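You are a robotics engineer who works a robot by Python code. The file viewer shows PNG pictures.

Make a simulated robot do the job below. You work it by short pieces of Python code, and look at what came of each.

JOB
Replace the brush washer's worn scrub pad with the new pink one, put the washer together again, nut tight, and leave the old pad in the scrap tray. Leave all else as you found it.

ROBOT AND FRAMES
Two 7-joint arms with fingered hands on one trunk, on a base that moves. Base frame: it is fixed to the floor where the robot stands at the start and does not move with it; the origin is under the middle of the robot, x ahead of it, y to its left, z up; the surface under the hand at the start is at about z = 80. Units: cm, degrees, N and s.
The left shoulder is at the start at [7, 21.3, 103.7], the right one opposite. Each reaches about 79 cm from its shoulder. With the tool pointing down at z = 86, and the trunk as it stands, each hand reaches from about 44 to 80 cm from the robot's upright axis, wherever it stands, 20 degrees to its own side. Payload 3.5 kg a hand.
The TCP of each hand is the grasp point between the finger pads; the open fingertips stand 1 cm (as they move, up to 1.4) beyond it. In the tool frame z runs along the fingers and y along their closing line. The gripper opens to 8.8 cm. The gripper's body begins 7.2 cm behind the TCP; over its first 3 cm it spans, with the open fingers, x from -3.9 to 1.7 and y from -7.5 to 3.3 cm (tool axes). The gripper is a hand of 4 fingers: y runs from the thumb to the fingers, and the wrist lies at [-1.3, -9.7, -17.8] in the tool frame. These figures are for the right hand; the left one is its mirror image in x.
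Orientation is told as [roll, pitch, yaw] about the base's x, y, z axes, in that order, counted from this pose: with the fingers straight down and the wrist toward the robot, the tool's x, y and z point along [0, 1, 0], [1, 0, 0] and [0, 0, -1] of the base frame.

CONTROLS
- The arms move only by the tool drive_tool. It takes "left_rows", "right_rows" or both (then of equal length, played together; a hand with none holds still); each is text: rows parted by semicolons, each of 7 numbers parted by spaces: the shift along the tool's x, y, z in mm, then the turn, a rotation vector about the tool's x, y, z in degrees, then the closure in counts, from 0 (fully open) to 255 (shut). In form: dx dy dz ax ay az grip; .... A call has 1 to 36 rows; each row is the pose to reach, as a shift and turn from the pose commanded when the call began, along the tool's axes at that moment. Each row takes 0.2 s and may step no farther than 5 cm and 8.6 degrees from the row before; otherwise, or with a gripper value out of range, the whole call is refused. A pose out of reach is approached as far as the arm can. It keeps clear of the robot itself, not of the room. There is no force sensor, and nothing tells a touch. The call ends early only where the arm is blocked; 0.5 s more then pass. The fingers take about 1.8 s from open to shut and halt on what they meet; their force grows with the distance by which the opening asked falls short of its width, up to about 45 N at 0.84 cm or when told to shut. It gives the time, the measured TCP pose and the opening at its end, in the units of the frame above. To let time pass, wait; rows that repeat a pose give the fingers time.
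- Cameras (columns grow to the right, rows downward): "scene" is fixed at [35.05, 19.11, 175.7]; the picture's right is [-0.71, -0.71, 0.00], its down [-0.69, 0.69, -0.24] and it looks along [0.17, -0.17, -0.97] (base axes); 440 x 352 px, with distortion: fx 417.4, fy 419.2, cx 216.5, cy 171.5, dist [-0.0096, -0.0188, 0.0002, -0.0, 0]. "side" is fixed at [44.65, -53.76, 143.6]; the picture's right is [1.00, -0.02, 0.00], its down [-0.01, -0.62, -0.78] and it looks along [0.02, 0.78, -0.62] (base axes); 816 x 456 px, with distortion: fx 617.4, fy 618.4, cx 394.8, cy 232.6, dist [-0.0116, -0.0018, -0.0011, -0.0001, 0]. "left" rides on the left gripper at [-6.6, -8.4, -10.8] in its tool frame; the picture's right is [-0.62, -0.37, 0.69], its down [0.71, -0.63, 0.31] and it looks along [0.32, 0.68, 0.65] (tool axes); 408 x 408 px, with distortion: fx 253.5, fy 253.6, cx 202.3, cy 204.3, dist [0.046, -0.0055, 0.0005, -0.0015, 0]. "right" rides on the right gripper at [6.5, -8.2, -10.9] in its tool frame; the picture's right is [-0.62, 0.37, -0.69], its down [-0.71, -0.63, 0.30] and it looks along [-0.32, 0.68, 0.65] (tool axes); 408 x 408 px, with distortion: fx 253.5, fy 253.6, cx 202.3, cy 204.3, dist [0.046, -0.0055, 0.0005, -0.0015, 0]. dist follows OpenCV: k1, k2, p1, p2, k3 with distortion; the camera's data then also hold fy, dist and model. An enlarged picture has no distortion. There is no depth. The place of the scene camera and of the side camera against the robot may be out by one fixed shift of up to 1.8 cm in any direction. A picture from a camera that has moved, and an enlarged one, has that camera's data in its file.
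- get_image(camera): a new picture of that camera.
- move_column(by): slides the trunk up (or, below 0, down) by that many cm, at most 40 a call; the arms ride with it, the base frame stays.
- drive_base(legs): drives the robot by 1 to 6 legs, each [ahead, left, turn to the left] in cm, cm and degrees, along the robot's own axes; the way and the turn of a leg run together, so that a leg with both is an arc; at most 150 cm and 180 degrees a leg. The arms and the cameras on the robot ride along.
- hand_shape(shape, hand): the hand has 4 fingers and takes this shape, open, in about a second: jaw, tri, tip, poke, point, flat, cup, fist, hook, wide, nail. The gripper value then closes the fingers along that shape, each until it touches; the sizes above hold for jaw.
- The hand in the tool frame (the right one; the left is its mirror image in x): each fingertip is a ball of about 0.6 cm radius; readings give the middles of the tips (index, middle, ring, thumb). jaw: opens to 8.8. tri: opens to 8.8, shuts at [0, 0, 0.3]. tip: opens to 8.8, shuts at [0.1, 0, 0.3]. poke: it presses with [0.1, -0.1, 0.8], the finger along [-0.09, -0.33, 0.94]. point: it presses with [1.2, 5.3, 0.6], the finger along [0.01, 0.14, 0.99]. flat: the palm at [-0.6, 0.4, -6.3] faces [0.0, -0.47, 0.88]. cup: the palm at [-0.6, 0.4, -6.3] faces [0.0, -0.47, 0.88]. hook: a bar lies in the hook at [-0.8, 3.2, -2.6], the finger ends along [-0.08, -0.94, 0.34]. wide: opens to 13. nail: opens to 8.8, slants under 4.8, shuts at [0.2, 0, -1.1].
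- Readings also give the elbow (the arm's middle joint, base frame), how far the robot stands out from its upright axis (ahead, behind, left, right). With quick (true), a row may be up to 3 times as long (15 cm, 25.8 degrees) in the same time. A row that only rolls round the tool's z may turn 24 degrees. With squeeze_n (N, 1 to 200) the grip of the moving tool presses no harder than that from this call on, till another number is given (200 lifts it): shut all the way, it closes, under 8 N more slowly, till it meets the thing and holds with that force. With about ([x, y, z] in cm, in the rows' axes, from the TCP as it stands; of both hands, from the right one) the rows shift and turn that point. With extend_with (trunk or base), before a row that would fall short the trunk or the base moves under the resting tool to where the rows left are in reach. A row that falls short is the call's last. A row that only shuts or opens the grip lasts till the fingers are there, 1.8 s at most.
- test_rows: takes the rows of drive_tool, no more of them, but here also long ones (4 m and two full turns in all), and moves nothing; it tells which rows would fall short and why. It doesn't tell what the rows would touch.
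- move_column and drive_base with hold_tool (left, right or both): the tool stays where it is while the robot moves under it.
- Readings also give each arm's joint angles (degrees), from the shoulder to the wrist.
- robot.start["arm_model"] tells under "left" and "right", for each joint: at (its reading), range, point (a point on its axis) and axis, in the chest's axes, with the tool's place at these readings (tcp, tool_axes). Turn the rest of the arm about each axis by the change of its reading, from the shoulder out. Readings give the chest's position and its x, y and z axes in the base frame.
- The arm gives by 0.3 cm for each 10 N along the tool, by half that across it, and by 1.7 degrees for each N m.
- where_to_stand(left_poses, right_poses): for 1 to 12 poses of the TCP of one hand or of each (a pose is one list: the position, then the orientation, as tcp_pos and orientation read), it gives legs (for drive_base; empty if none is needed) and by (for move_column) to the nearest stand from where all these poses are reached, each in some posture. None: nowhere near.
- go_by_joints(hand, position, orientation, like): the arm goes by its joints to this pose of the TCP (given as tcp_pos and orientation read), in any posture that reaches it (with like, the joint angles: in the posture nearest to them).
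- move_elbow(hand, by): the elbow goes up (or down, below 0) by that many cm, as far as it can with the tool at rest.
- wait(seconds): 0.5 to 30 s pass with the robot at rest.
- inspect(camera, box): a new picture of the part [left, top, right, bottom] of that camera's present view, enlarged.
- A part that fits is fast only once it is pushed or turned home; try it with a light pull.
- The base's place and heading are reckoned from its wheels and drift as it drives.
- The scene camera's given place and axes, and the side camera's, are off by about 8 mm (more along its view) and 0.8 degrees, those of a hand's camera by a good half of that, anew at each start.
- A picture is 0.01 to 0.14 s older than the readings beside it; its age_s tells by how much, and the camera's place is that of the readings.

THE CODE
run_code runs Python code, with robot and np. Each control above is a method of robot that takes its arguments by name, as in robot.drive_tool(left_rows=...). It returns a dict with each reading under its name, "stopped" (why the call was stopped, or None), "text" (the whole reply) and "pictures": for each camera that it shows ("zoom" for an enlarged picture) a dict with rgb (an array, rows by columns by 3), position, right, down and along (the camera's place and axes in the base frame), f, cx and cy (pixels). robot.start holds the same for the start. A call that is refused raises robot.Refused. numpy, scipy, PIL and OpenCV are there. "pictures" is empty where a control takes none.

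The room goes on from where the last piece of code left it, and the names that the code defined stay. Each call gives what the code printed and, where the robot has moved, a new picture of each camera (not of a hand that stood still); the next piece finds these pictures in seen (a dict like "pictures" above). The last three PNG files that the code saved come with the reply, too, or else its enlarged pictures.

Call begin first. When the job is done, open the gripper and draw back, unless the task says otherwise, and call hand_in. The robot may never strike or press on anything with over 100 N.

Request:
begin()

```text
The code runs in /workdir/runs/start0.
t: 0.0
left_tcp_pos: [46.05, 31.87, 115.18]
left_orientation: [0.0, 0.1, 0.0]
left_finger_gap: 8.76
left_shape: jaw
left_fingertips: [[-0.5, 4.88, 0.16], [0.89, 5.04, 0.36], [2.3, 5.03, -0.01], [-0.08, -5.0, 0.13]]
left_joint angles: [169.9, -11.2, -49.7, 93.0, -57.7, -40.2, 11.7]
left_elbow: [13.78, 17.9, 132.24]
right_tcp_pos: [55.69, -13.96, 115.44]
right_orientation: [0.0, 0.1, 0.0]
right_finger_gap: 8.79
right_shape: jaw
right_fingertips: [[0.5, 4.89, 0.23], [-0.92, 4.98, 0.33], [-2.3, 5.02, -0.01], [-0.03, -5.02, 0.11]]
right_joint angles: [161.5, 6.1, 30.6, 74.8, 42.8, -46.1, -19.8]
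right_elbow: [18.62, -22.76, 130.83]
trunk travel left (down, up): [-60.0, 24.0]
robot x, y, heading: [0.02, -0.34, 0.1]
stands out: [62.0, 26.5, 38.6, 29.9]
chest position: [0.17, 0.06, 103.6]
chest axes: [[1.0, 0.0, -0.0025], [0.0, 1.0, -0.0003], [0.0025, 0.0003, 1.0]]
at 0 s; pictures: scene, right, left, side
```

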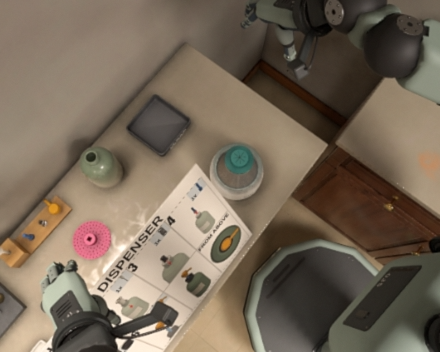

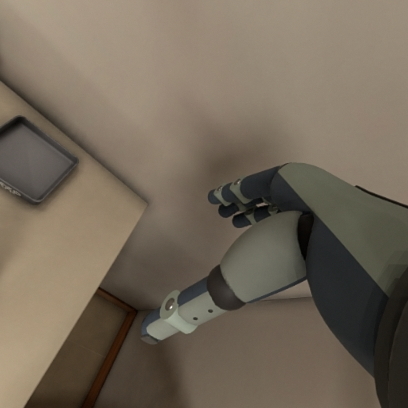

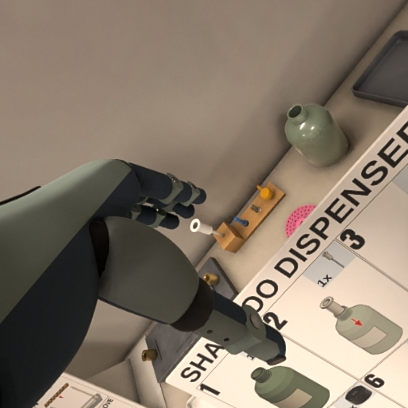

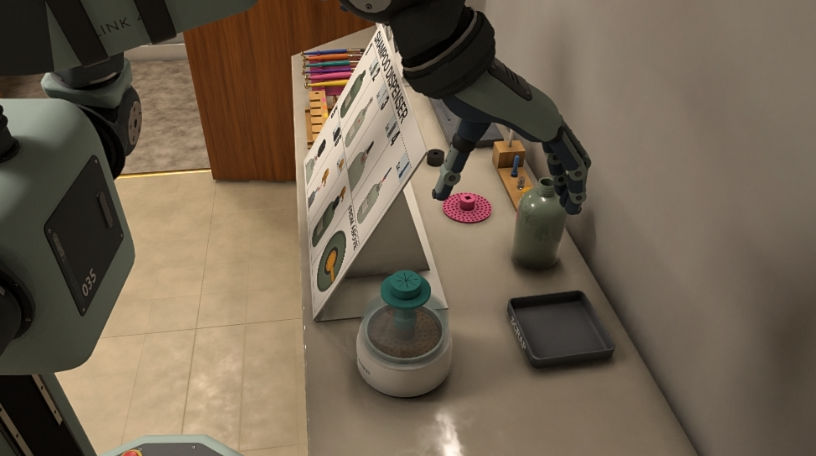

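```python
import json
print({k:(v if k not in('pictures','text') else None) for k,v in robot.start.items()})
for k,p in robot.start['pictures'].items():
    print(k,{a:b for a,b in p.items() if a!='rgb'})
r=robot.inspect(camera='side',box=[340,250,480,410])
r=robot.inspect(camera='scene',box=[195,130,280,210])
r=robot.inspect(camera='side',box=[410,120,570,280])
print(r['text'])
```

```text
{'stopped': None, 'text': None, 't': 0.0, 'left_tcp_pos': [46.05, 31.87, 115.18], 'left_orientation': [0.0, 0.1, 0.0], 'left_finger_gap': 8.76, 'left_shape': 'jaw', 'left_fingertips': [[-0.5, 4.88, 0.16], [0.89, 5.04, 0.36], [2.3, 5.03, -0.01], [-0.08, -5.0, 0.13]], 'left_joint angles': [169.9, -11.2, -49.7, 93.0, -57.7, -40.2, 11.7], 'left_elbow': [13.78, 17.9, 132.24], 'right_tcp_pos': [55.69, -13.96, 115.44], 'right_orientation': [0.0, 0.1, 0.0], 'right_finger_gap': 8.79, 'right_shape': 'jaw', 'right_fingertips': [[0.5, 4.89, 0.23], [-0.92, 4.98, 0.33], [-2.3, 5.02, -0.01], [-0.03, -5.02, 0.11]], 'right_joint angles': [161.5, 6.1, 30.6, 74.8, 42.8, -46.1, -19.8], 'right_elbow': [18.62, -22.76, 130.83], 'trunk travel left (down, up)': [-60.0, 24.0], 'robot x, y, heading': [0.02, -0.34, 0.1], 'stands out': [62.0, 26.5, 38.6, 29.9], 'chest position': [0.17, 0.06, 103.6], 'chest axes': [[1.0, 0.0, -0.0025], [0.0, 1.0, -0.0003], [0.0025, 0.0003, 1.0]], 'pictures': None, 'arm_model': {'left': {'at': [169.86, -11.19, -49.74, 92.99, -57.7, -40.23, 11.7], 'range': [[-66.0, 170.0], [-23.0, 147.0], [-147.0, 147.0], [2.0, 144.0], [-84.0, 84.0], [-115.0, 115.0], [-172.0, 172.0]], 'point': [[6.74, 14.51, 0.04], [6.74, 21.25, 0.04], [8.25, 19.53, 8.59], [13.68, 17.68, 28.65], [28.73, 34.02, 31.08], [35.71, 33.07, 29.45], [39.04, 33.08, 25.07]], 'axis': [[0.0, -1.0, -0.0003], [-0.9848, -0.0001, 0.1735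], [-0.1702, 0.1944, -0.966], [-0.7297, 0.6339, 0.2562], [0.2045, -0.1552, 0.9665], [-0.1616, -0.9792, -0.123], [-0.6051, -0.0002, 0.7962]], 'slides': [False, False, False, False, False, False, False], 'tcp': [45.47, 31.82, 11.71], 'tool_axes': [[0.0001, 1.0, 0.0003], [1.0, -0.0001, 0.0041], [0.0041, 0.0003, -1.0]]}, 'right': {'at': [161.47, 6.1, 30.56, 74.78, 42.8, -46.09, -19.82], 'range': [[-66.0, 170.0], [-23.0, 147.0], [-147.0, 147.0], [2.0, 144.0], [-84.0, 84.0], [-115.0, 115.0], [-172.0, 172.0]], 'point': [[6.74, -14.57, 0.03], [6.74, -21.32, 0.03], [9.52, -22.27, 8.38], [18.41, -23.01, 27.23], [38.31, -13.5, 30.81], [45.25, -15.26, 29.79], [48.58, -15.26, 25.41]], 'axis': [[0.0, -1.0, -0.0003], [0.9489, 0.0001, -0.3155], [0.3137, -0.1066, 0.9435], [-0.4536, 0.8562, 0.2475], [-0.0836, 0.2356, -0.9682], [-0.27, -0.9407, -0.2056], [0.605, 0.0004, -0.7962]], 'slides': [False, False, False, False, False, False, False], 'tcp': [55.01, -14.0, 12.04], 'tool_axes': [[0.0, 1.0, 0.0005], [1.0, 0.0, 0.004], [0.004, 0.0005, -1.0]]}}}
scene {'position': array([ 35.05,  19.11, 175.7 ]), 'right': array([-0.7076, -0.7066,  0.    ]), 'down': array([-0.6861,  0.6871, -0.2392]), 'along': array([ 0.169 , -0.1692, -0.971 ]), 'f': 417.4, 'cx': 216.5, 'cy': 171.5, 'fy': 419.2, 'dist': array([-0.0096, -0.0188,  0.0002, -0.    ,  0.    ]), 'model': 'radial', 'age_s': 0.114}
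right {'position': array([ 47.48,  -7.41, 126.57]), 'right': array([ 0.3707, -0.6203,  0.6912]), 'down': array([-0.6297, -0.7149, -0.304 ]), 'along': array([ 0.6827, -0.3225, -0.6556]), 'f': 253.5, 'cx': 202.3, 'cy': 204.3, 'fy': 253.6, 'dist': array([ 0.046 , -0.0055,  0.0005, -0.0015,  0.    ]), 'model': 'radial', 'age_s': 0.114}
left {'position': array([ 37.71,  25.28, 126.04]), 'right': array([-0.3688, -0.6203, -0.6922]), 'down': array([-0.6307,  0.714 , -0.3037]), 'along': array([ 0.6827,  0.3247, -0.6546]), 'f': 253.5, 'cx': 202.3, 'cy': 204.3, 'fy': 253.6, 'dist': array([ 0.046 , -0.0055,  0.0005, -0.0015,  0.    ]), 'model': 'radial', 'age_s': 0.111}
side {'position': array([ 44.65, -53.76, 143.6 ]), 'right': array([ 0.9998, -0.0213,  0.    ]), 'down': array([-0.0132, -0.6202, -0.7844]), 'along': array([ 0.0167,  0.7842, -0.6203]), 'f': 617.4, 'cx': 394.8, 'cy': 232.6, 'fy': 618.4, 'dist': array([-0.0116, -0.0018, -0.0011, -0.0001,  0.    ]), 'model': 'radial', 'age_s': 0.11}
2.83 times; it has an f, cx and cy of its own
at 0 s; pictures: 002_zoom.png, 003_zoom.png, 004_zoom.png
```

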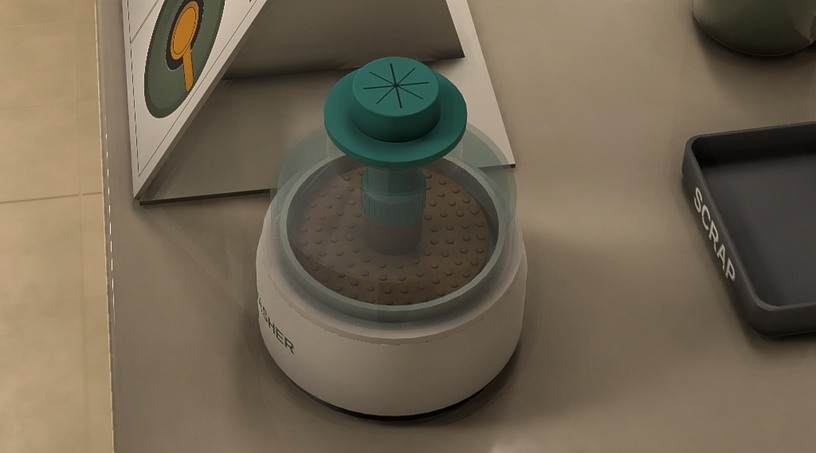

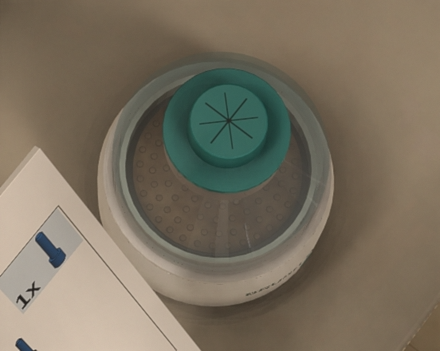

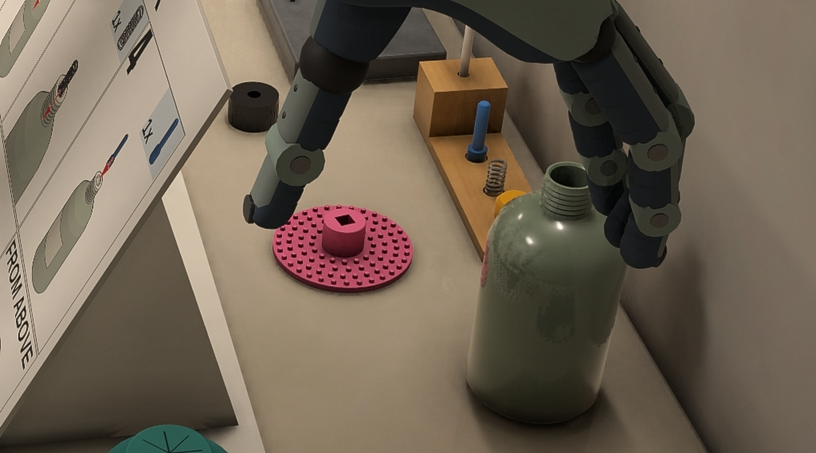

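```python
from PIL import Image
def save(p,name,scale=1):
    im=Image.fromarray(p['rgb'])
    if scale!=1: im=im.resize((int(im.width*scale),int(im.height*scale)),Image.LANCZOS)
    im.save(name)
def gam(p,name,scale=1,g=0.7):
    a=(255*(p['rgb']/255.)**g).astype(np.uint8)
    im=Image.fromarray(a)
    if scale!=1: im=im.resize((int(im.width*scale),int(im.height*scale)),Image.LANCZOS)
    im.save(name)
z1=robot.inspect(camera='side',box=[340,265,476,341])['pictures']['zoom']
z2=robot.inspect(camera='side',box=[340,325,476,401])['pictures']['zoom']
z3=robot.inspect(camera='side',box=[400,170,536,246])['pictures']['zoom']
gam(z1,'a.png',1.5);gam(z2,'b.png',1.5);gam(z3,'c.png',1.5)
print({a:b for a,b in z1.items() if a!='rgb'})
```

```text
{'position': array([ 44.65, -53.76, 143.6 ]), 'right': array([ 0.9998, -0.0213,  0.    ]), 'down': array([-0.0132, -0.6202, -0.7844]), 'along': array([ 0.0167,  0.7842, -0.6203]), 'f': 3677.5, 'cx': 329.2, 'cy': -192.9, 'age_s': 0.11}
at 0 s; pictures: a.png, b.png, c.png
```

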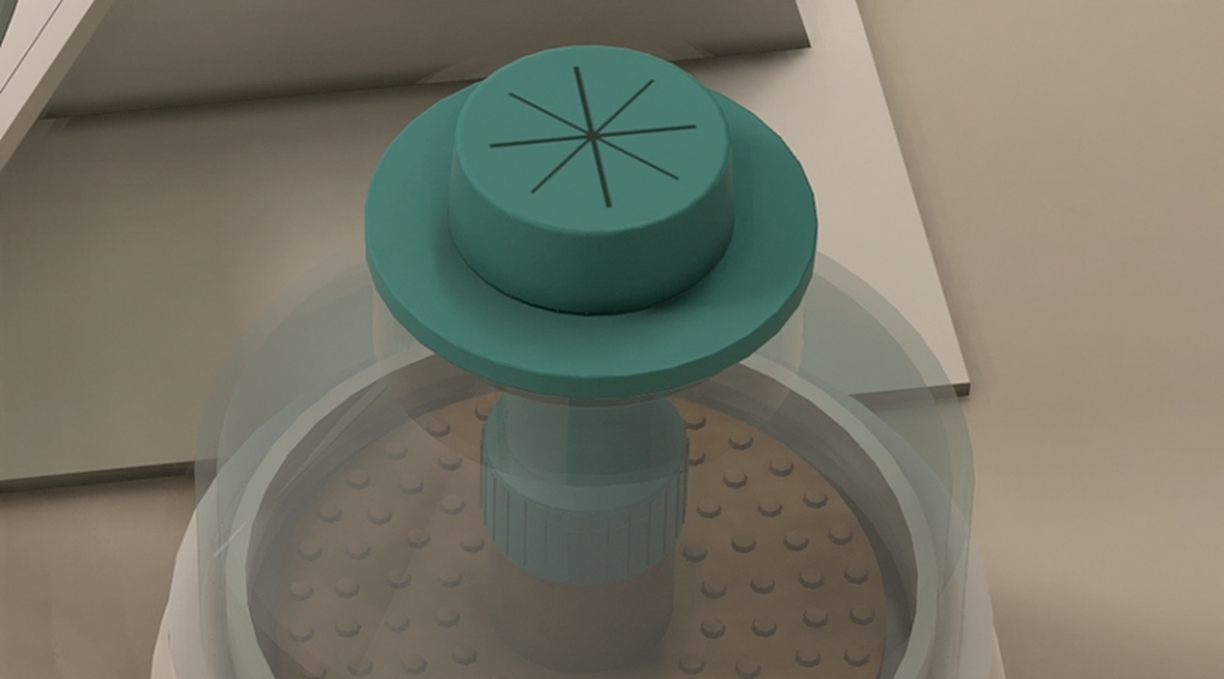

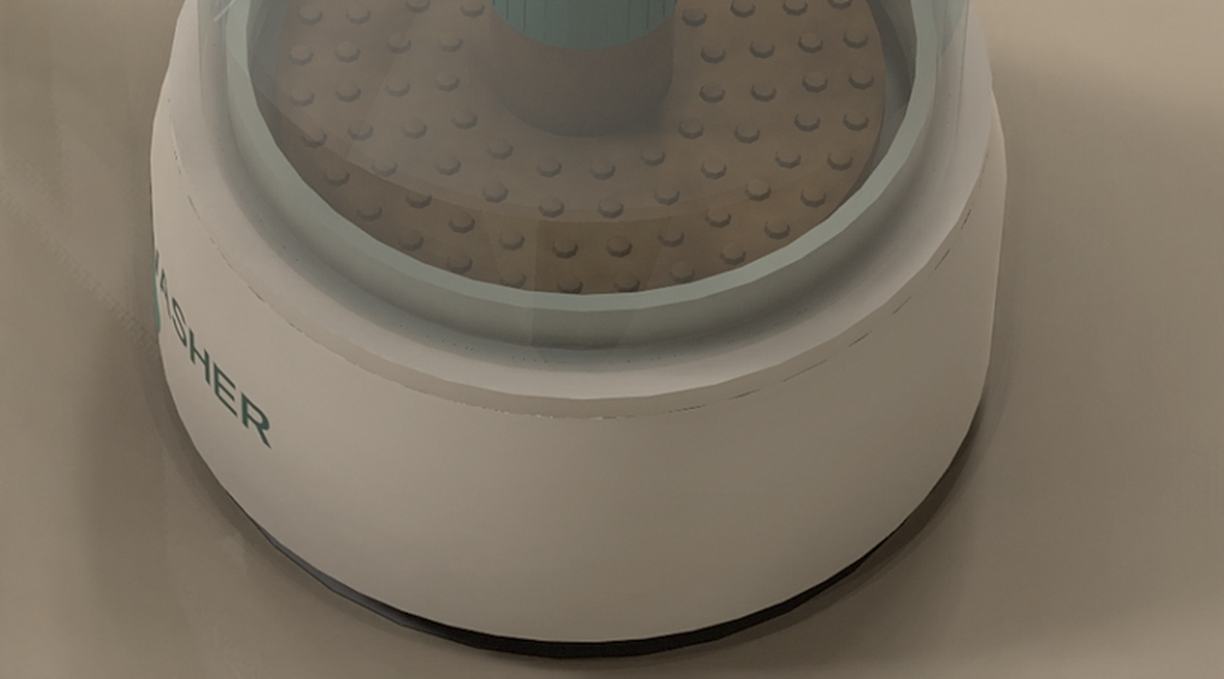

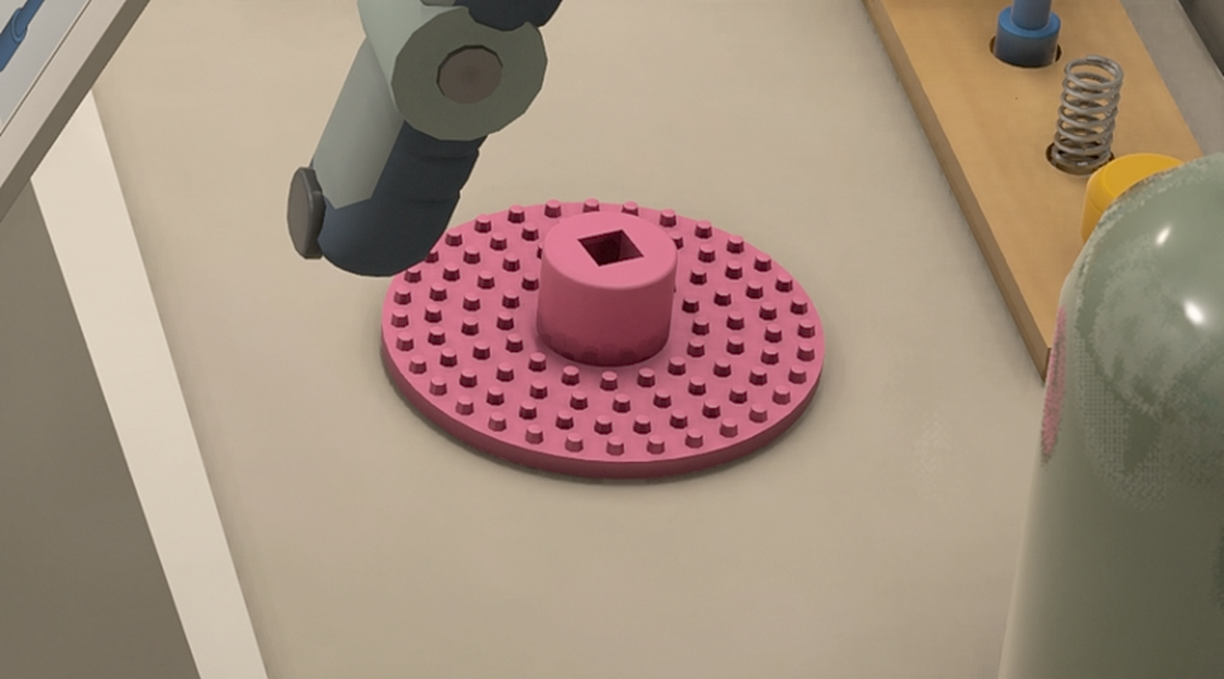

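```python
import cv2
from scipy.spatial.transform import Rotation as Rot
def ray(p,u,v):
    fx=p['f'];fy=p.get('fy',fx)
    if 'dist' in p and p['dist'] is not None:
        K=np.array([[fx,0,p['cx']],[0,fy,p['cy']],[0,0,1.]])
        x,y=cv2.undistortPoints(np.array([[[u,v]]],float),K,np.array(p['dist'],float))[0,0]
    else:
        x=(u-p['cx'])/fx;y=(v-p['cy'])/fy
    d=x*np.array(p['right'])+y*np.array(p['down'])+np.array(p['along'])
    return np.array(p['position'],float),d/np.linalg.norm(d)
def onz(p,u,v,z):
    o,d=ray(p,u,v);return o+d*(z-o[2])/d[2]
def tri(*obs):
    A=np.zeros((3,3));b=np.zeros(3);R=[]
    for p,u,v in obs:
        o,d=ray(p,u,v);M=np.eye(3)-np.outer(d,d);A+=M;b+=M@o;R.append((o,M))
    X=np.linalg.solve(A,b)
    return X,[round(float(np.linalg.norm(M@(X-o))),2) for o,M in R]
def proj(p,X):
    X=np.atleast_2d(X)-np.array(p['position'])
    c=np.stack([X@np.array(p['right']),X@np.array(p['down']),X@np.array(p['along'])],1)
    fx=p['f'];fy=p.get('fy',fx)
    K=np.array([[fx,0,p['cx']],[0,fy,p['cy']],[0,0,1.]])
    d=np.array(p['dist'],float) if p.get('dist') is not None else np.zeros(5)
    return cv2.projectPoints(c,np.zeros(3),np.zeros(3),K,d)[0][:,0,:]
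np.set_printoptions(precision=2,suppress=True,linewidth=160)
S=robot.start['pictures']
s1=robot.inspect(camera='scene',box=[200,135,275,195])['pictures']['zoom']
s2=robot.inspect(camera='scene',box=[55,210,130,270])['pictures']['zoom']
gam(s1,'a.png',2);gam(s2,'b.png',2)
print(tri((S['scene'],239.3,157.4),(z1,593/1.5,135/1.5)))
print(tri((S['scene'],90,238.5),(z3,609/1.5,247/1.5)))
print('bottle top',tri((S['scene'],91,156),(S['side'],546,182)))
print('tray',[onz(S['scene'],*q,82) for q in [(156,94),(191,121),(163,157),(126,129)]])
print('tray',[onz(S['side'],*q,82) for q in [(508,298),(583,291),(615,349),(530,360)]])
print('card top corner',tri((S['scene'],197,163),(S['side'],427,151)))
print('card bottom corner',tri((S['scene'],253,233),(S['side'],315,319)))
print('table',[onz(S['scene'],*q,80) for q in [(187,43),(328,145),(175,340),(10,240)]])
```

```text
(array([47.54, -0.41, 94.37]), [0.46, 0.46])
(array([59.74, 33.43, 82.29]), [0.64, 0.64])
bottle top (array([68.88, 20.66, 93.98]), [0.71, 0.71])
tray [array([75.35, -0.49, 82.  ]), array([64.38, -1.66, 82.  ]), array([62.64,  9.14, 82.  ]), array([73.86, 10.64, 82.  ])]
tray [array([62.06,  8.83, 82.  ]), array([73.09, 10.  , 82.  ]), array([74.44, -0.9 , 82.  ]), array([63.02, -2.46, 82.  ])]
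card top corner (array([ 50.1 ,   8.36, 106.57]), [0.39, 0.39])
card bottom corner (array([35.21,  6.74, 80.59]), [0.45, 0.45])
table [array([ 80.86, -16.09,  80.  ]), array([ 37.38, -21.1 ,  80.  ]), array([31.75, 35.06, 80.  ]), array([73.69, 47.  , 80.  ])]
at 0 s; pictures: a.png, b.png
```

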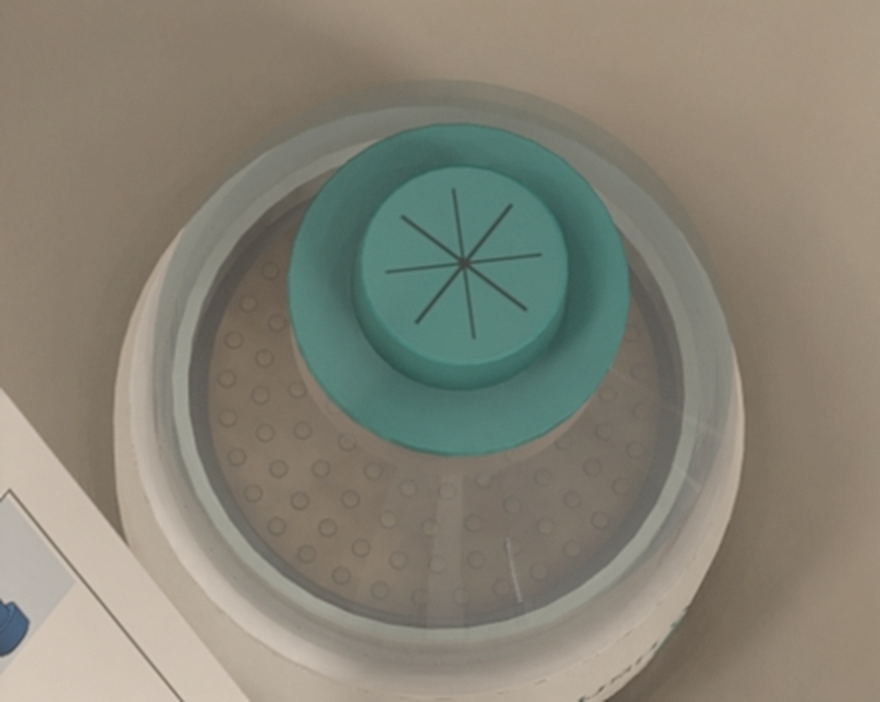

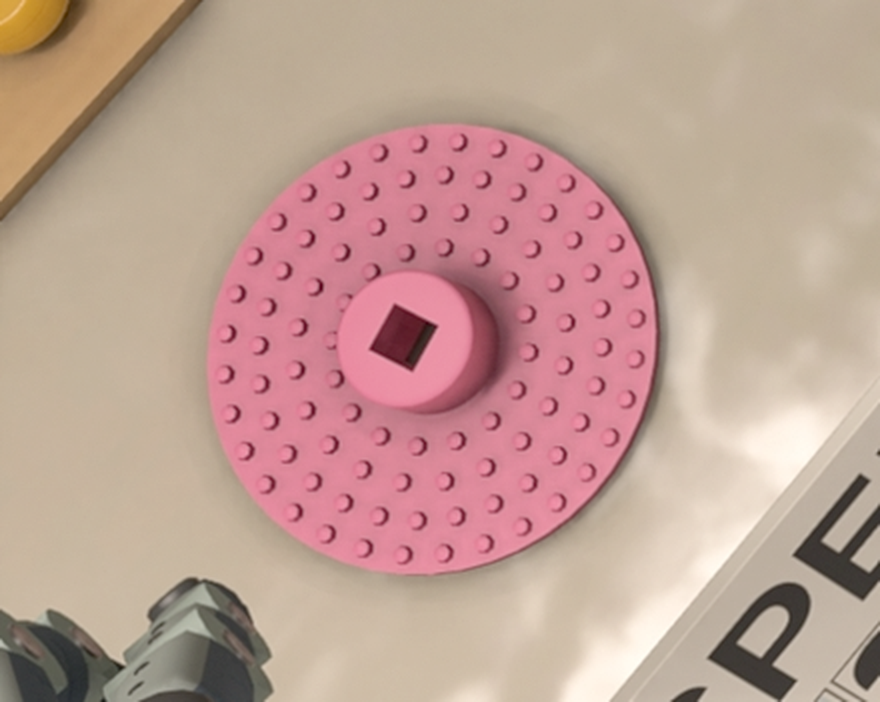

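```python
R0=np.array([[0,1,0],[1,0,0],[0,0,-1.]]).T
def RM(o): return Rot.from_euler('xyz',o,degrees=True).as_matrix()@R0
def ORI(R): return Rot.from_matrix(R@R0.T).as_euler('xyz',degrees=True)
last=robot.start
cmd={h:[np.array(last[h+'_tcp_pos'],float),RM(last[h+'_orientation'])] for h in('left','right')}
grip={'left':0,'right':0}
def meas(h,r=None):
    r=r or last
    return np.array(r[h+'_tcp_pos'],float),RM(r[h+'_orientation'])
def sync(h): cmd[h]=list(meas(h))
def rep(h,r=None):
    r=r or last
    print(h,'t',r['t'],'pos',r[h+'_tcp_pos'],'ori',r[h+'_orientation'],'gap',r[h+'_finger_gap'],'| cmd',cmd[h][0],ORI(cmd[h][1]),'| q',r[h+'_joint angles'],'elb',r[h+'_elbow'],'chest',r['chest position'][2],'STOP' if r['stopped'] else '',r['stopped'] or '')
def interp(p0,Ra,p1,Rb,step=3.0,ang=7.0,n=None):
    rv=Rot.from_matrix(Ra.T@Rb).as_rotvec()
    if n is None: n=int(max(1,np.ceil(np.linalg.norm(p1-p0)/step-1e-6),np.ceil(np.degrees(np.linalg.norm(rv))/ang-1e-6)))
    return [(p0+(p1-p0)*k/n,Ra@Rot.from_rotvec(rv*k/n).as_matrix()) for k in range(1,n+1)]
def rows(h,poses,g):
    p0,Ra=cmd[h];out=[]
    for i,(p,R) in enumerate(poses):
        d=Ra.T@(p-p0)*10;a=Rot.from_matrix(Ra.T@R).as_rotvec(degrees=True)
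        gi=g[i] if hasattr(g,'__len__') else g
        out.append(' '.join('%.3f'%x for x in [*d,*a])+' %d'%gi)
    return ';'.join(out)
def play(h,poses,g=None,quiet=False,**kw):
    global last
    if g is None: g=grip[h]
    gl=list(g) if hasattr(g,'__len__') else [g]*len(poses)
    for i in range(0,len(poses),36):
        ch=poses[i:i+36];gg=gl[i:i+36]
        last=robot.drive_tool(**{h+'_rows':rows(h,ch,gg)},**kw)
        cmd[h]=[ch[-1][0].copy(),ch[-1][1].copy()];grip[h]=gg[-1]
        if last['stopped']:
            print('STOPPED:',last['text']);sync(h);break
    if not quiet: rep(h)
    return last
def path(h,wps,step=3.0,ang=7.0):
    p,R=cmd[h];P=[]
    for q,o in wps:
        q=p if q is None else np.array(q,float)
        Rn=R if o is None else (RM(o) if np.ndim(o)==1 else o)
        P+=interp(p,R,q,Rn,step,ang);p,R=q,Rn
    return P
def go(h,pos=None,ori=None,g=None,step=3.0,ang=7.0,**kw):
    return play(h,path(h,[(pos,ori)],step,ang),g,**kw)
def test(h,wps):
    P=path(h,wps,step=4.9,ang=8.5)
    if len(P)>36: P=path(h,wps,step=12,ang=20)
    r=robot.test_rows(**{h+'_rows':rows(h,P,grip[h])});print(r['text']);return r
def pic(c): return robot.get_image(camera=c)['pictures'][c]
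def zoom(c,box): return robot.inspect(camera=c,box=[int(b) for b in box])['pictures']['zoom']
test('right',[((48,-8,112),(0,0,45))])
test('right',[((47.5,-0.4,105),(0,0,45)),((47.5,-0.4,88),(0,0,45)),(None,(0,0,120))])
test('right',[((47.5,-0.4,105),(0,0,45)),((47.5,-0.4,88),(0,0,45)),(None,(0,0,0))])
go('right',(48,-8,112),(0,0,45))
print(last['text'])
```

```text
every row is in reach
right fingertips at the last pose, as now bent (base frame): [[50.9, -4.2, 111.8], [52.0, -5.1, 111.7], [52.9, -6.1, 112.0], [44.2, -11.5, 111.9]]
every row is in reach
right fingertips at the last pose, as now bent (base frame): [[44.4, 3.6, 87.8], [45.6, 4.4, 87.7], [46.8, 5.1, 88.0], [49.8, -4.7, 87.9]]
every row is in reach
right fingertips at the last pose, as now bent (base frame): [[52.2, 0.1, 87.8], [52.3, -1.3, 87.7], [52.3, -2.7, 88.0], [42.3, -0.4, 87.9]]
right t 2.3 pos [47.58, -7.97, 112.1] ori [0.0, -0.1, 44.9] gap 8.79 | cmd [ 48.  -8. 112.] [ 0.  0. 45.] | q [165.1, 21.9, 39.2, 95.4, 23.2, -45.6, -39.6] elb [16.33, -30.75, 130.1] chest 103.6  
t: 2.3
left_tcp_pos: [46.05, 31.85, 115.22]
left_orientation: [0.0, 0.1, 0.0]
left_finger_gap: 8.76
left_shape: jaw
left_fingertips: [[-0.5, 4.88, 0.16], [0.89, 5.04, 0.36], [2.3, 5.03, -0.01], [-0.08, -5.0, 0.13]]
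left_joint angles: [169.8, -11.1, -49.7, 92.8, -57.7, -40.4, 11.8]
left_elbow: [14.18, 17.87, 132.35]
right_tcp_pos: [47.58, -7.97, 112.1]
right_orientation: [0.0, -0.1, 44.9]
right_finger_gap: 8.79
right_shape: jaw
right_fingertips: [[0.5, 4.89, 0.23], [-0.92, 4.98, 0.33], [-2.3, 5.02, -0.01], [-0.03, -5.02, 0.11]]
right_joint angles: [165.1, 21.9, 39.2, 95.4, 23.2, -45.6, -39.6]
right_elbow: [16.33, -30.75, 130.1]
right joints allow a turn about the tool's z of: [90.0, -50.0]
trunk travel left (down, up): [-60.0, 24.0]
robot x, y, heading: [0.02, -0.34, 0.1]
stands out: [54.0, 26.5, 38.6, 38.1]
chest position: [0.15, 0.04, 103.6]
chest axes: [[1.0, 0.0, -0.0023], [0.0, 1.0, -0.0001], [0.0023, 0.0001, 1.0]]
at 2 s; pictures: scene, right, side
```

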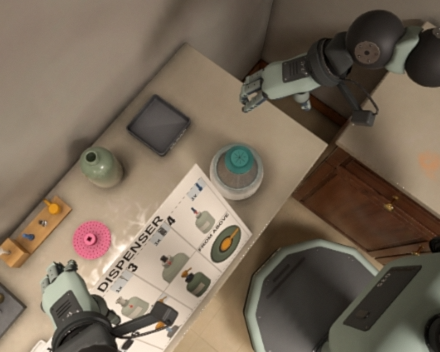

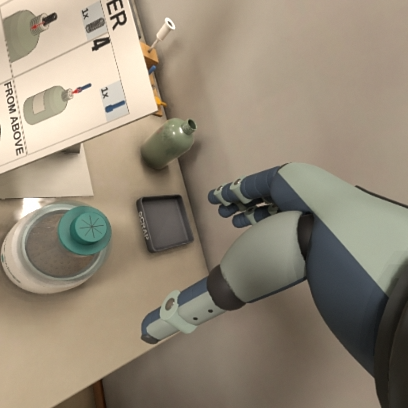

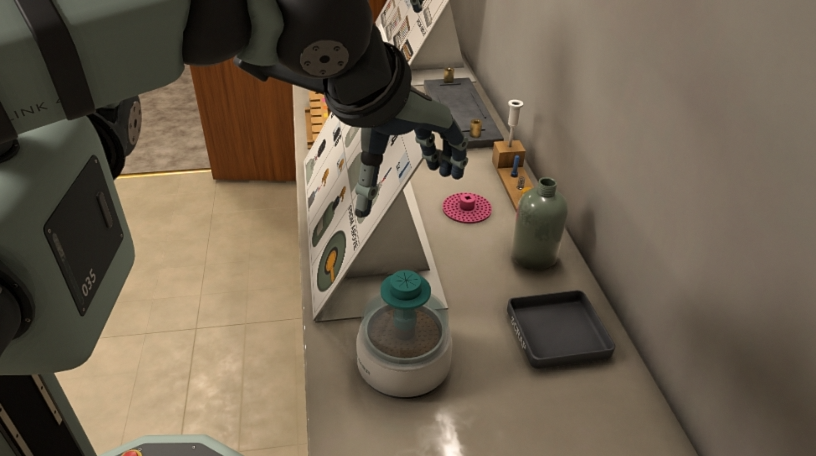

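```python
def fine(h,pos=None,ori=None,tol=0.06,n=2,**kw):
    # free-air move with closed-loop correction on the measured pose
    sync(h)
    p=cmd[h][0].copy() if pos is None else np.array(pos,float)
    R=cmd[h][1].copy() if ori is None else (RM(ori) if np.ndim(ori)==1 else ori)
    for i in range(n+1):
        r=go(h,p,R,quiet=True,**kw)
        if r['stopped']: break
        sync(h)
        if np.linalg.norm(cmd[h][0]-p)<tol and np.degrees(Rot.from_matrix(cmd[h][1].T@R).magnitude())<0.3: break
    rep(h);return last
def zat(c,X,half,p=None):
    p=p or pic(c);u,v=proj(p,np.array(X,float))[0]
    H,W=p['rgb'].shape[:2];hw=half*W/H
    u=min(max(u,hw),W-hw);v=min(max(v,half),H-half)
    return zoom(c,[round(u-hw),round(v-half),round(u+hw),round(v+half)])
K0=np.array([47.5,-0.4,94.4])
views=[]
def snap(h='right',X=K0,half=45):
    p=pic(h);z=zat(h,X,half,p)
    views.append(dict(h=h,pose=meas(h),full=p,z=z));return views[-1]
snap()
for pos,o in [((47.5,-5,103),(0,0,45)),((47.5,-5,103),(0,0,85)),((46,-5,103),(0,0,125)),((44,-6,103),(0,0,0)),((41,-7,101),(0,-20,20)),((47,-8,100),(25,0,80))]:
    fine('right',pos,o,n=0);snap()
def mont(ims,name,cols=4,g=0.75,scale=1):
    ims=[i['rgb'] if isinstance(i,dict) else i for i in ims]
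    H=max(i.shape[0] for i in ims);W=max(i.shape[1] for i in ims);n=len(ims);cols=min(cols,n);rws=(n+cols-1)//cols
    M=np.zeros((rws*H,cols*W,3),np.uint8)
    for k,i in enumerate(ims): M[k//cols*H:k//cols*H+i.shape[0],k%cols*W:k%cols*W+i.shape[1]]=i
    gam({'rgb':M},name,scale,g)
mont([v['full'] for v in views],'a.png');mont([v['z'] for v in views],'b.png')
```

```text
right t 3.5 pos [47.49, -4.97, 102.91] ori [-0.1, -0.1, 44.9] gap 8.79 | cmd [ 47.49  -4.97 102.91] [-0.1 -0.1 44.9] | q [158.6, 21.2, 40.0, 107.8, 19.9, -27.9, -35.7] elb [19.4, -30.07, 129.16] chest 103.6  
right t 5.2 pos [47.79, -5.14, 103.1] ori [-0.1, 0.1, 85.1] gap 8.79 | cmd [ 47.79  -5.14 103.1 ] [-0.1  0.1 85.1] | q [148.8, 21.9, 37.4, 92.6, 3.2, -53.7, -67.3] elb [23.62, -30.93, 126.38] chest 103.6  
right t 6.9 pos [46.03, -4.84, 102.78] ori [0.2, -0.3, 125.1] gap 8.79 | cmd [ 46.03  -4.84 102.78] [  0.2  -0.3 125.1] | q [139.2, 15.9, 38.7, 77.9, -11.8, -81.2, -87.4] elb [27.53, -27.52, 123.87] chest 103.6  
right t 11.1 pos [43.96, -6.03, 103.08] ori [0.0, -0.1, -0.2] gap 8.79 | cmd [ 43.96  -6.03 103.08] [ 0.  -0.1 -0.2] | q [159.1, 16.3, 60.1, 116.1, 59.0, -19.0, 7.1] elb [18.58, -27.27, 130.28] chest 103.64  
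right t 12.6 pos [40.96, -7.16, 101.05] ori [0.0, -20.0, 20.1] gap 8.79 | cmd [ 40.96  -7.16 101.05] [ -0.  -20.   20.1] | q [155.1, 35.5, 67.7, 143.4, 57.1, 12.6, 0.8] elb [18.83, -36.21, 126.34] chest 103.56  
right t 15.2 pos [46.97, -7.91, 100.1] ori [24.9, 0.1, 80.2] gap 8.79 | cmd [ 46.97  -7.91 100.1 ] [24.9  0.1 80.2] | q [129.5, 28.4, 56.1, 80.0, 33.4, -69.1, -75.7] elb [28.71, -33.09, 119.84] chest 103.69
at 15 s; pictures: scene, right, side, a.png, b.png
```

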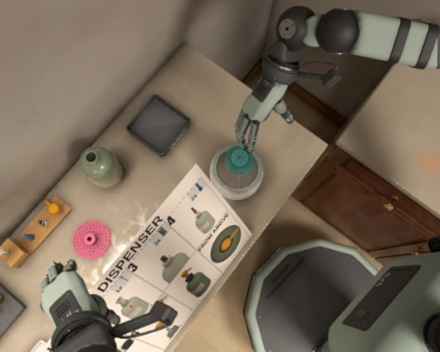

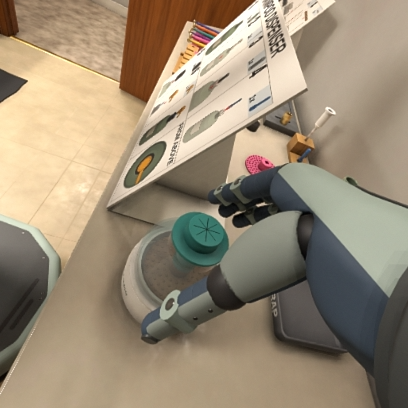

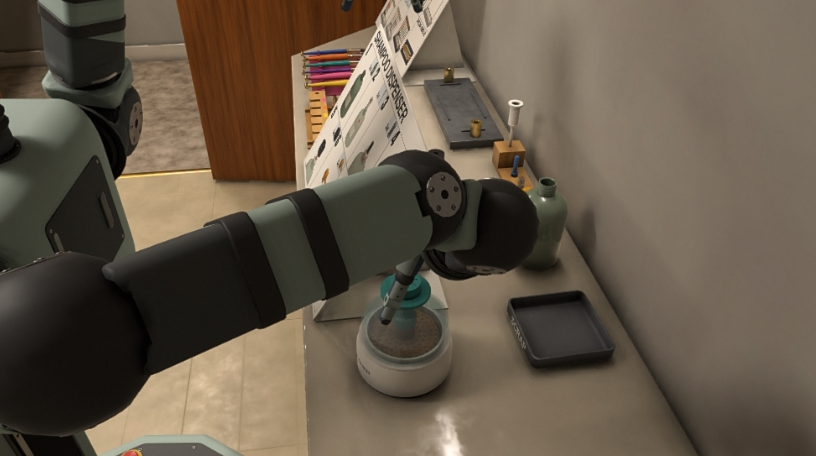

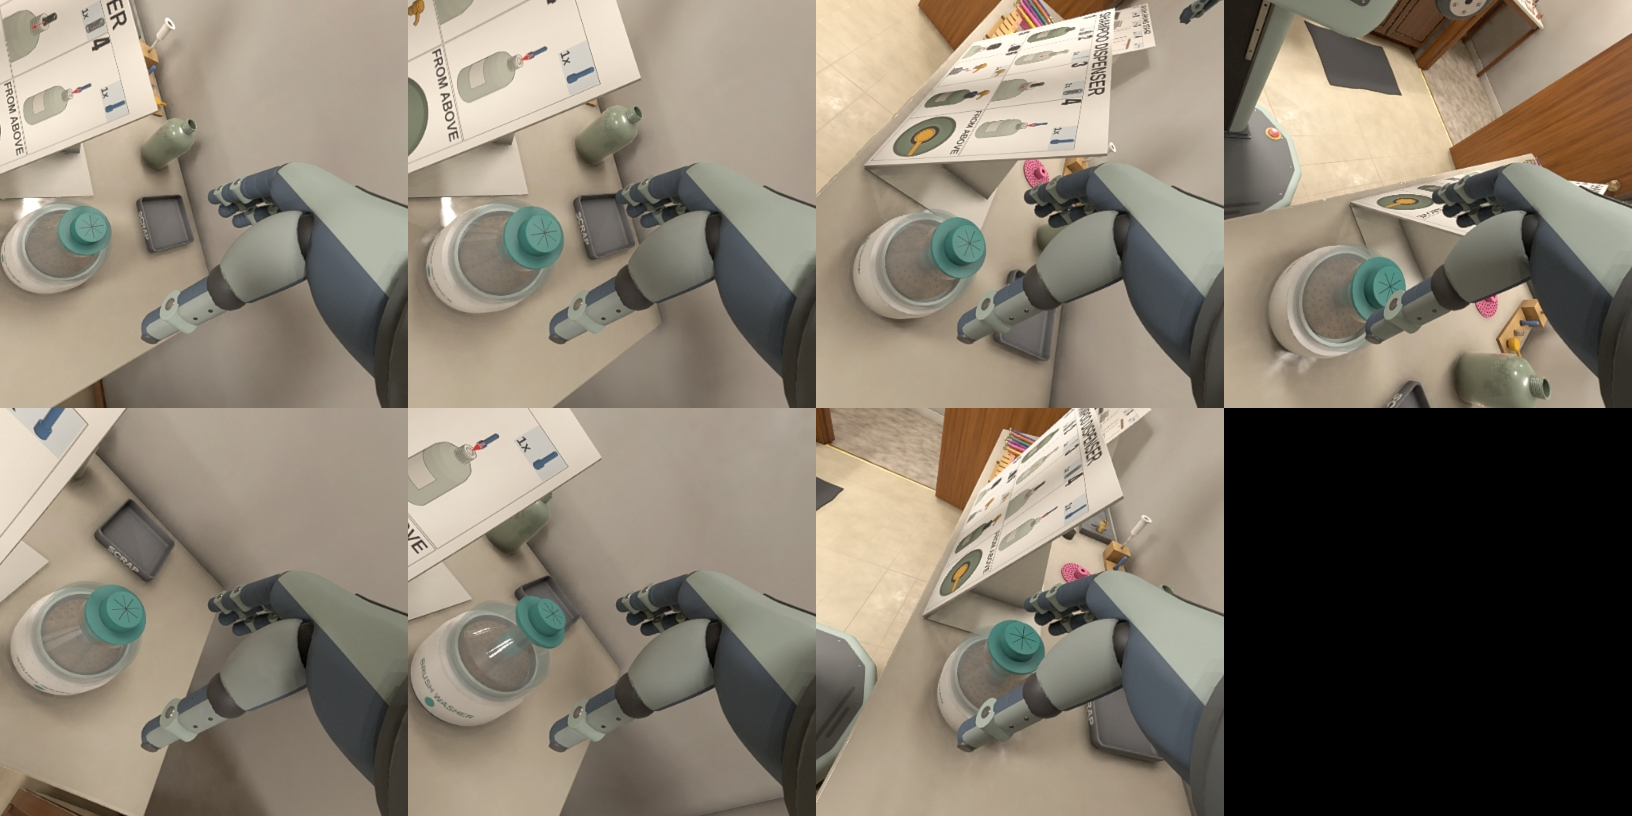

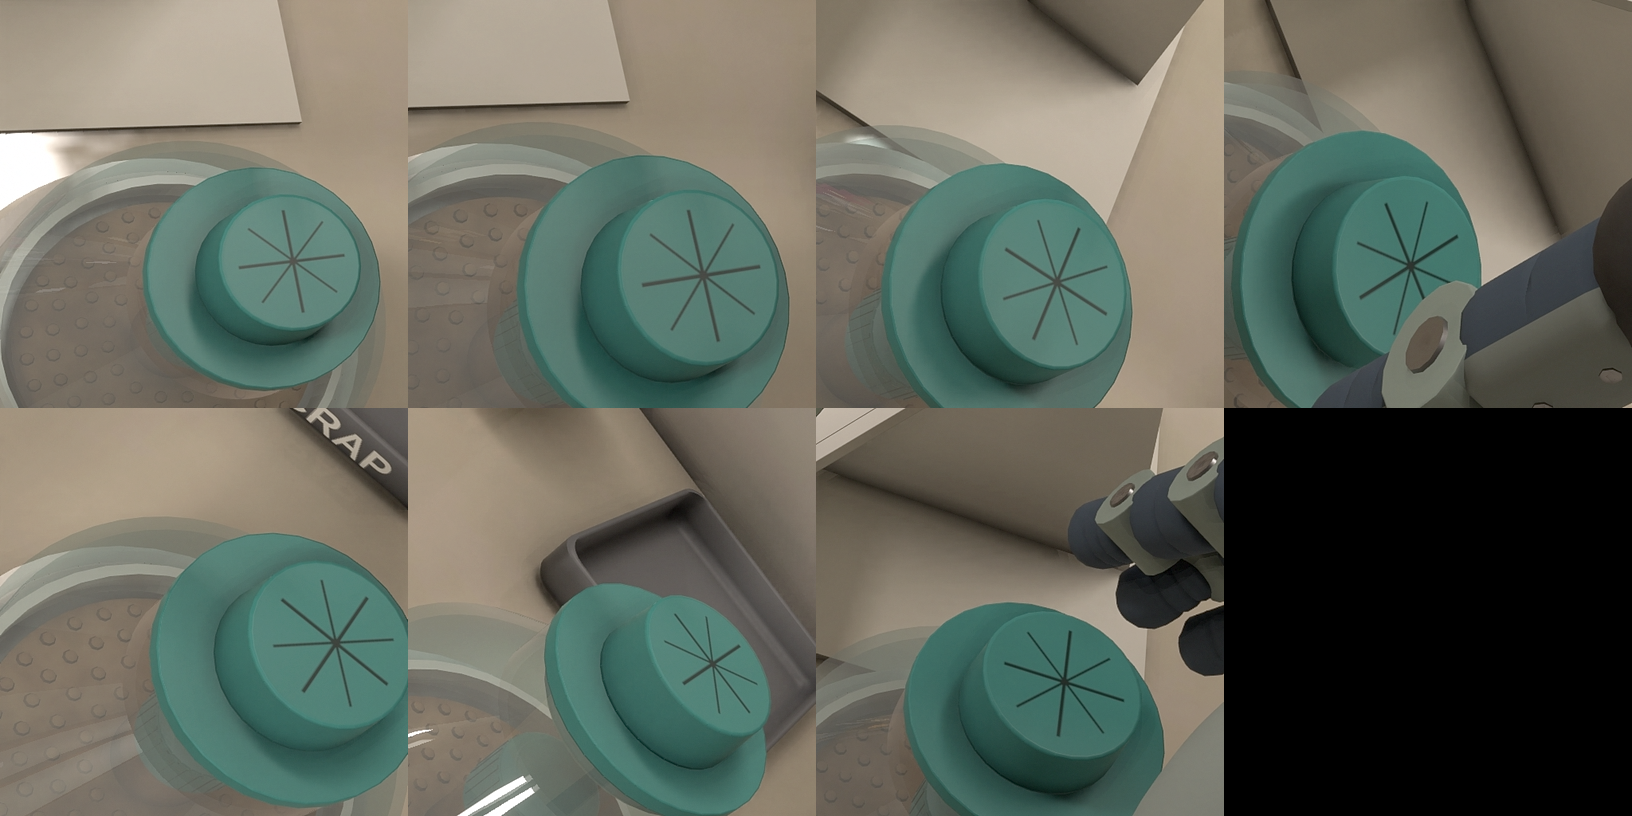

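```python
from scipy.optimize import least_squares
star=[(293,261),(295,275),(241,282),(187,266),(336,235),(305,255),(248,274)]
print(tri(*[(v['z'],*s) for v,s in zip(views,star)]))
for v in views:
    p,R=v['pose'];c=v['full']
    print(R.T@(c['position']-p),R.T@c['along'],R.T@c['right'], v['z']['position']-c['position'])
# SIFT tracks
sift=cv2.SIFT_create(contrastThreshold=0.02)
def feats(p):
    g=cv2.cvtColor(p['rgb'],cv2.COLOR_RGB2GRAY);g=cv2.resize(g,None,fx=2,fy=2,interpolation=cv2.INTER_CUBIC)
    k,d=sift.detectAndCompute(g,None)
    return np.array([[(a.pt[0]+0.5)/2-0.5,(a.pt[1]+0.5)/2-0.5] for a in k]),d
F=[feats(v['full']) for v in views]
M=[]
bf=cv2.BFMatcher()
for i in range(len(views)):
    for j in range(i+1,len(views)):
        n=0
        for a,b in bf.knnMatch(F[i][1],F[j][1],k=2):
            if a.distance<0.75*b.distance:
                u=F[i][0][a.queryIdx];w=F[j][0][a.trainIdx]
                if np.linalg.norm(u-w)<2: continue
                X,e=tri((views[i]['full'],*u),(views[j]['full'],*w))
                if max(e)<0.5 and 78<X[2]<110 and 30<X[0]<80 and -20<X[1]<50: M.append((i,j,u,w,X));n+=1
        print(i,j,n,end=' | ')
```

```text
(array([48.57, -2.2 , 95.5 ]), [0.53, 0.12, 0.29, 0.31, 0.31, 0.34, 0.21])
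[  6.33  -8.19 -11.14] [-0.32  0.68  0.65] [-0.62  0.37 -0.69] [0. 0. 0.]
[  6.42  -8.23 -11.15] [-0.32  0.68  0.66] [-0.62  0.37 -0.69] [0. 0. 0.]
[  6.49  -8.27 -11.24] [-0.32  0.68  0.66] [-0.62  0.37 -0.69] [0. 0. 0.]
[  6.54  -8.33 -11.23] [-0.32  0.68  0.66] [-0.62  0.37 -0.69] [0. 0. 0.]
[  6.44  -8.37 -11.12] [-0.32  0.68  0.65] [-0.62  0.37 -0.69] [0. 0. 0.]
[  6.48  -8.17 -10.9 ] [-0.32  0.68  0.65] [-0.62  0.37 -0.69] [0. 0. 0.]
[  6.52  -8.31 -11.09] [-0.32  0.68  0.65] [-0.62  0.37 -0.69] [0. 0. 0.]
0 1 164 | 0 2 34 | 0 3 13 | 0 4 22 | 0 5 30 | 0 6 29 | 1 2 24 | 1 3 21 | 1 4 47 | 1 5 65 | 1 6 16 | 2 3 29 | 2 4 16 | 2 5 7 | 2 6 98 | 3 4 16 | 3 5 7 | 3 6 52 | 4 5 10 | 4 6 9 | 5 6 6 |
at 15 s; pictures: none, as the robot has not moved
```

```python
from scipy.sparse import lil_matrix
def camR(p):
    A=np.stack([p['right'],p['down'],p['along']],1);U,_,Vt=np.linalg.svd(A);return U@Vt
def nrm(p,u,v):
    o,d=ray(p,u,v);c=camR(p).T@d;return c/np.linalg.norm(c)
def corr(p,he,dv=None):
    q=dict(p);R=camR(p);t=np.array(p['position'])+R@he[:3];R=R@Rot.from_rotvec(he[3:6],degrees=True).as_matrix()
    if dv is not None: t=t+dv[:3];R=Rot.from_rotvec(dv[3:],degrees=True).as_matrix()@R
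    q['position']=t;q['right'],q['down'],q['along']=R.T;return q
def BA(views,M,named,wn=3.0,sp=0.08,sa=0.15):
    # M: pair matches ; named: list of [(view idx, pic, u,v),...]
    nv=len(views)
    I=np.array([m[0] for m in M]);J=np.array([m[1] for m in M])
    A=np.array([nrm(views[m[0]]['full'],*m[2]) for m in M]);B=np.array([nrm(views[m[1]]['full'],*m[3]) for m in M])
    Rs=np.array([camR(v['full']) for v in views]);Ts=np.array([v['full']['position'] for v in views])
    N=[[(i,nrm(p,u,v)) for i,p,u,v in tr] for tr in named]
    X0=[tri(*[(p,u,v) for i,p,u,v in tr])[0] for tr in named]
    def f(x):
        he=x[:6];dv=x[6:6+6*nv].reshape(nv,6);X=x[6+6*nv:].reshape(-1,3)
        T=Ts+Rs@he[:3]+dv[:,:3];R=Rot.from_rotvec(dv[:,3:],degrees=True).as_matrix()@Rs@Rot.from_rotvec(he[3:],degrees=True).as_matrix()
        a=np.einsum('nij,nj->ni',R[I],A);b=np.einsum('nij,nj->ni',R[J],B);t=T[J]-T[I];t/=np.linalg.norm(t,axis=1)[:,None]
        e=np.einsum('ni,ni->n',np.cross(a,b),t)/np.sqrt((np.cross(a,t)**2).sum(1)+(np.cross(b,t)**2).sum(1))*253/0.5
        e=np.sign(e)*np.sqrt(np.log1p(e**2))
        out=[e,he[:3]/0.4,he[3:]/0.45,(dv[:,:3]/sp).ravel(),(dv[:,3:]/sa).ravel()]
        for tr,Xk in zip(N,X):
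            for i,d in tr:
                c=R[i].T@(Xk-T[i]);out.append((c/np.linalg.norm(c)-d)*253*wn)
        return np.concatenate(out)
    s=least_squares(f,np.concatenate([np.zeros(6+6*nv),np.ravel(X0)]))
    C=np.linalg.inv(s.jac.T@s.jac);sd=np.sqrt(np.diag(C))
    print('he',s.x[:6],'sd',sd[:6]);print('dv',s.x[6:6+6*nv].reshape(nv,6));print('X',s.x[6+6*nv:].reshape(-1,3),'sd',sd[6+6*nv:]);print('med e',np.median(abs(s.fun[:len(M)])))
    return s.x[:6],s.x[6:6+6*nv].reshape(nv,6),s.x[6+6*nv:].reshape(-1,3)
named=[[(i,v['z'],*s) for i,(v,s) in enumerate(zip(views,star))]]
heR,dv,X=BA(views,M,named)
print(views[0]['full']['position'],repr(views[0]['full']['along'].tolist()))
```

```text
he [ 0.09  0.08 -1.09  0.5  -0.46  0.33] sd [0.13 0.1  0.19 0.18 0.15 0.17]
dv [[-0.03 -0.02 -0.09 -0.07  0.1  -0.01]
 [-0.01 -0.    0.09 -0.05  0.04 -0.03]
 [ 0.01 -0.05 -0.08 -0.06 -0.01 -0.03]
 [ 0.02  0.    0.1  -0.02 -0.07 -0.14]
 [ 0.08  0.08 -0.05 -0.01 -0.03  0.09]
 [-0.07 -0.07  0.07  0.04 -0.12  0.1 ]
 [ 0.01  0.05 -0.04  0.18  0.07 -0.02]]
X [[48.58 -1.94 94.94]] sd [0.07 0.07 0.18]
med e 0.40847653466849565
[ 37.3   -9.28 123.23] [0.7136, 0.2558, -0.6522]
at 15 s; pictures: none, as the robot has not moved
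```

```python
HE={'right':heR,'left':np.zeros(6),'scene':np.zeros(6),'side':np.zeros(6)}
def circ(c,r,n=72,R=None):
    a=np.linspace(0,2*np.pi,n+1);P=np.stack([r*np.cos(a),r*np.sin(a),0*a],1)
    if R is not None: P=P@R.T
    return np.array(c,float)+P
def draw(p,curves=(),pts=(),balls=(),sc=2,g=0.75):
    im=(255*(p['rgb']/255.)**g).astype(np.uint8);im=cv2.resize(im,None,fx=sc,fy=sc,interpolation=cv2.INTER_CUBIC)
    cols=[(255,0,0),(0,0,255),(255,255,0),(255,0,255),(0,255,0),(0,255,255),(255,128,0)]
    T=lambda uv:(np.round(((uv+0.5)*sc-0.5)*16)).astype(np.int32)
    for k,c in enumerate(curves): cv2.polylines(im,[T(proj(p,c))],False,cols[k%7],1,cv2.LINE_AA,4)
    for k,c in enumerate(pts):
        u=T(proj(p,c))[0]//16;cv2.drawMarker(im,(int(u[0]),int(u[1])),cols[k%7],cv2.MARKER_CROSS,12,1)
    for c,r in balls:
        u=T(proj(p,c))[0];d=(np.array(c)-p['position'])@p['along'];cv2.circle(im,(int(u[0]),int(u[1])),int(r/d*p['f']*sc*16),(255,0,0),1,cv2.LINE_AA,4)
    return im
def tips(h,r=None):
    r=r or last;p,R=meas(h,r);return np.array(r[h+'_fingertips'])@R.T+p
za=zoom('right',[190,160,290,260]);zb=zoom('right',[120,270,220,370])
B=[(t,0.6) for t in tips('right')]
mont([draw(z,balls=B,sc=1) for z in (za,zb,corr(za,heR),corr(zb,heR))],'a.png',g=1)
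W=np.array([48.58,-1.94])
cv_=[circ([*W,94.94],1.75),circ([*W,93.3],2.85),circ([*W,80],5.5),circ([*W,85],5.9),circ([*W,86.3],4.9)]
mont([draw(corr(views[i]['full'],heR,dv[i]),cv_)[300:800,0:500] for i in (0,1,2,4,5,3)],'b.png',cols=3,g=1)
```

```text
at 15 s; pictures: a.png, b.png
```

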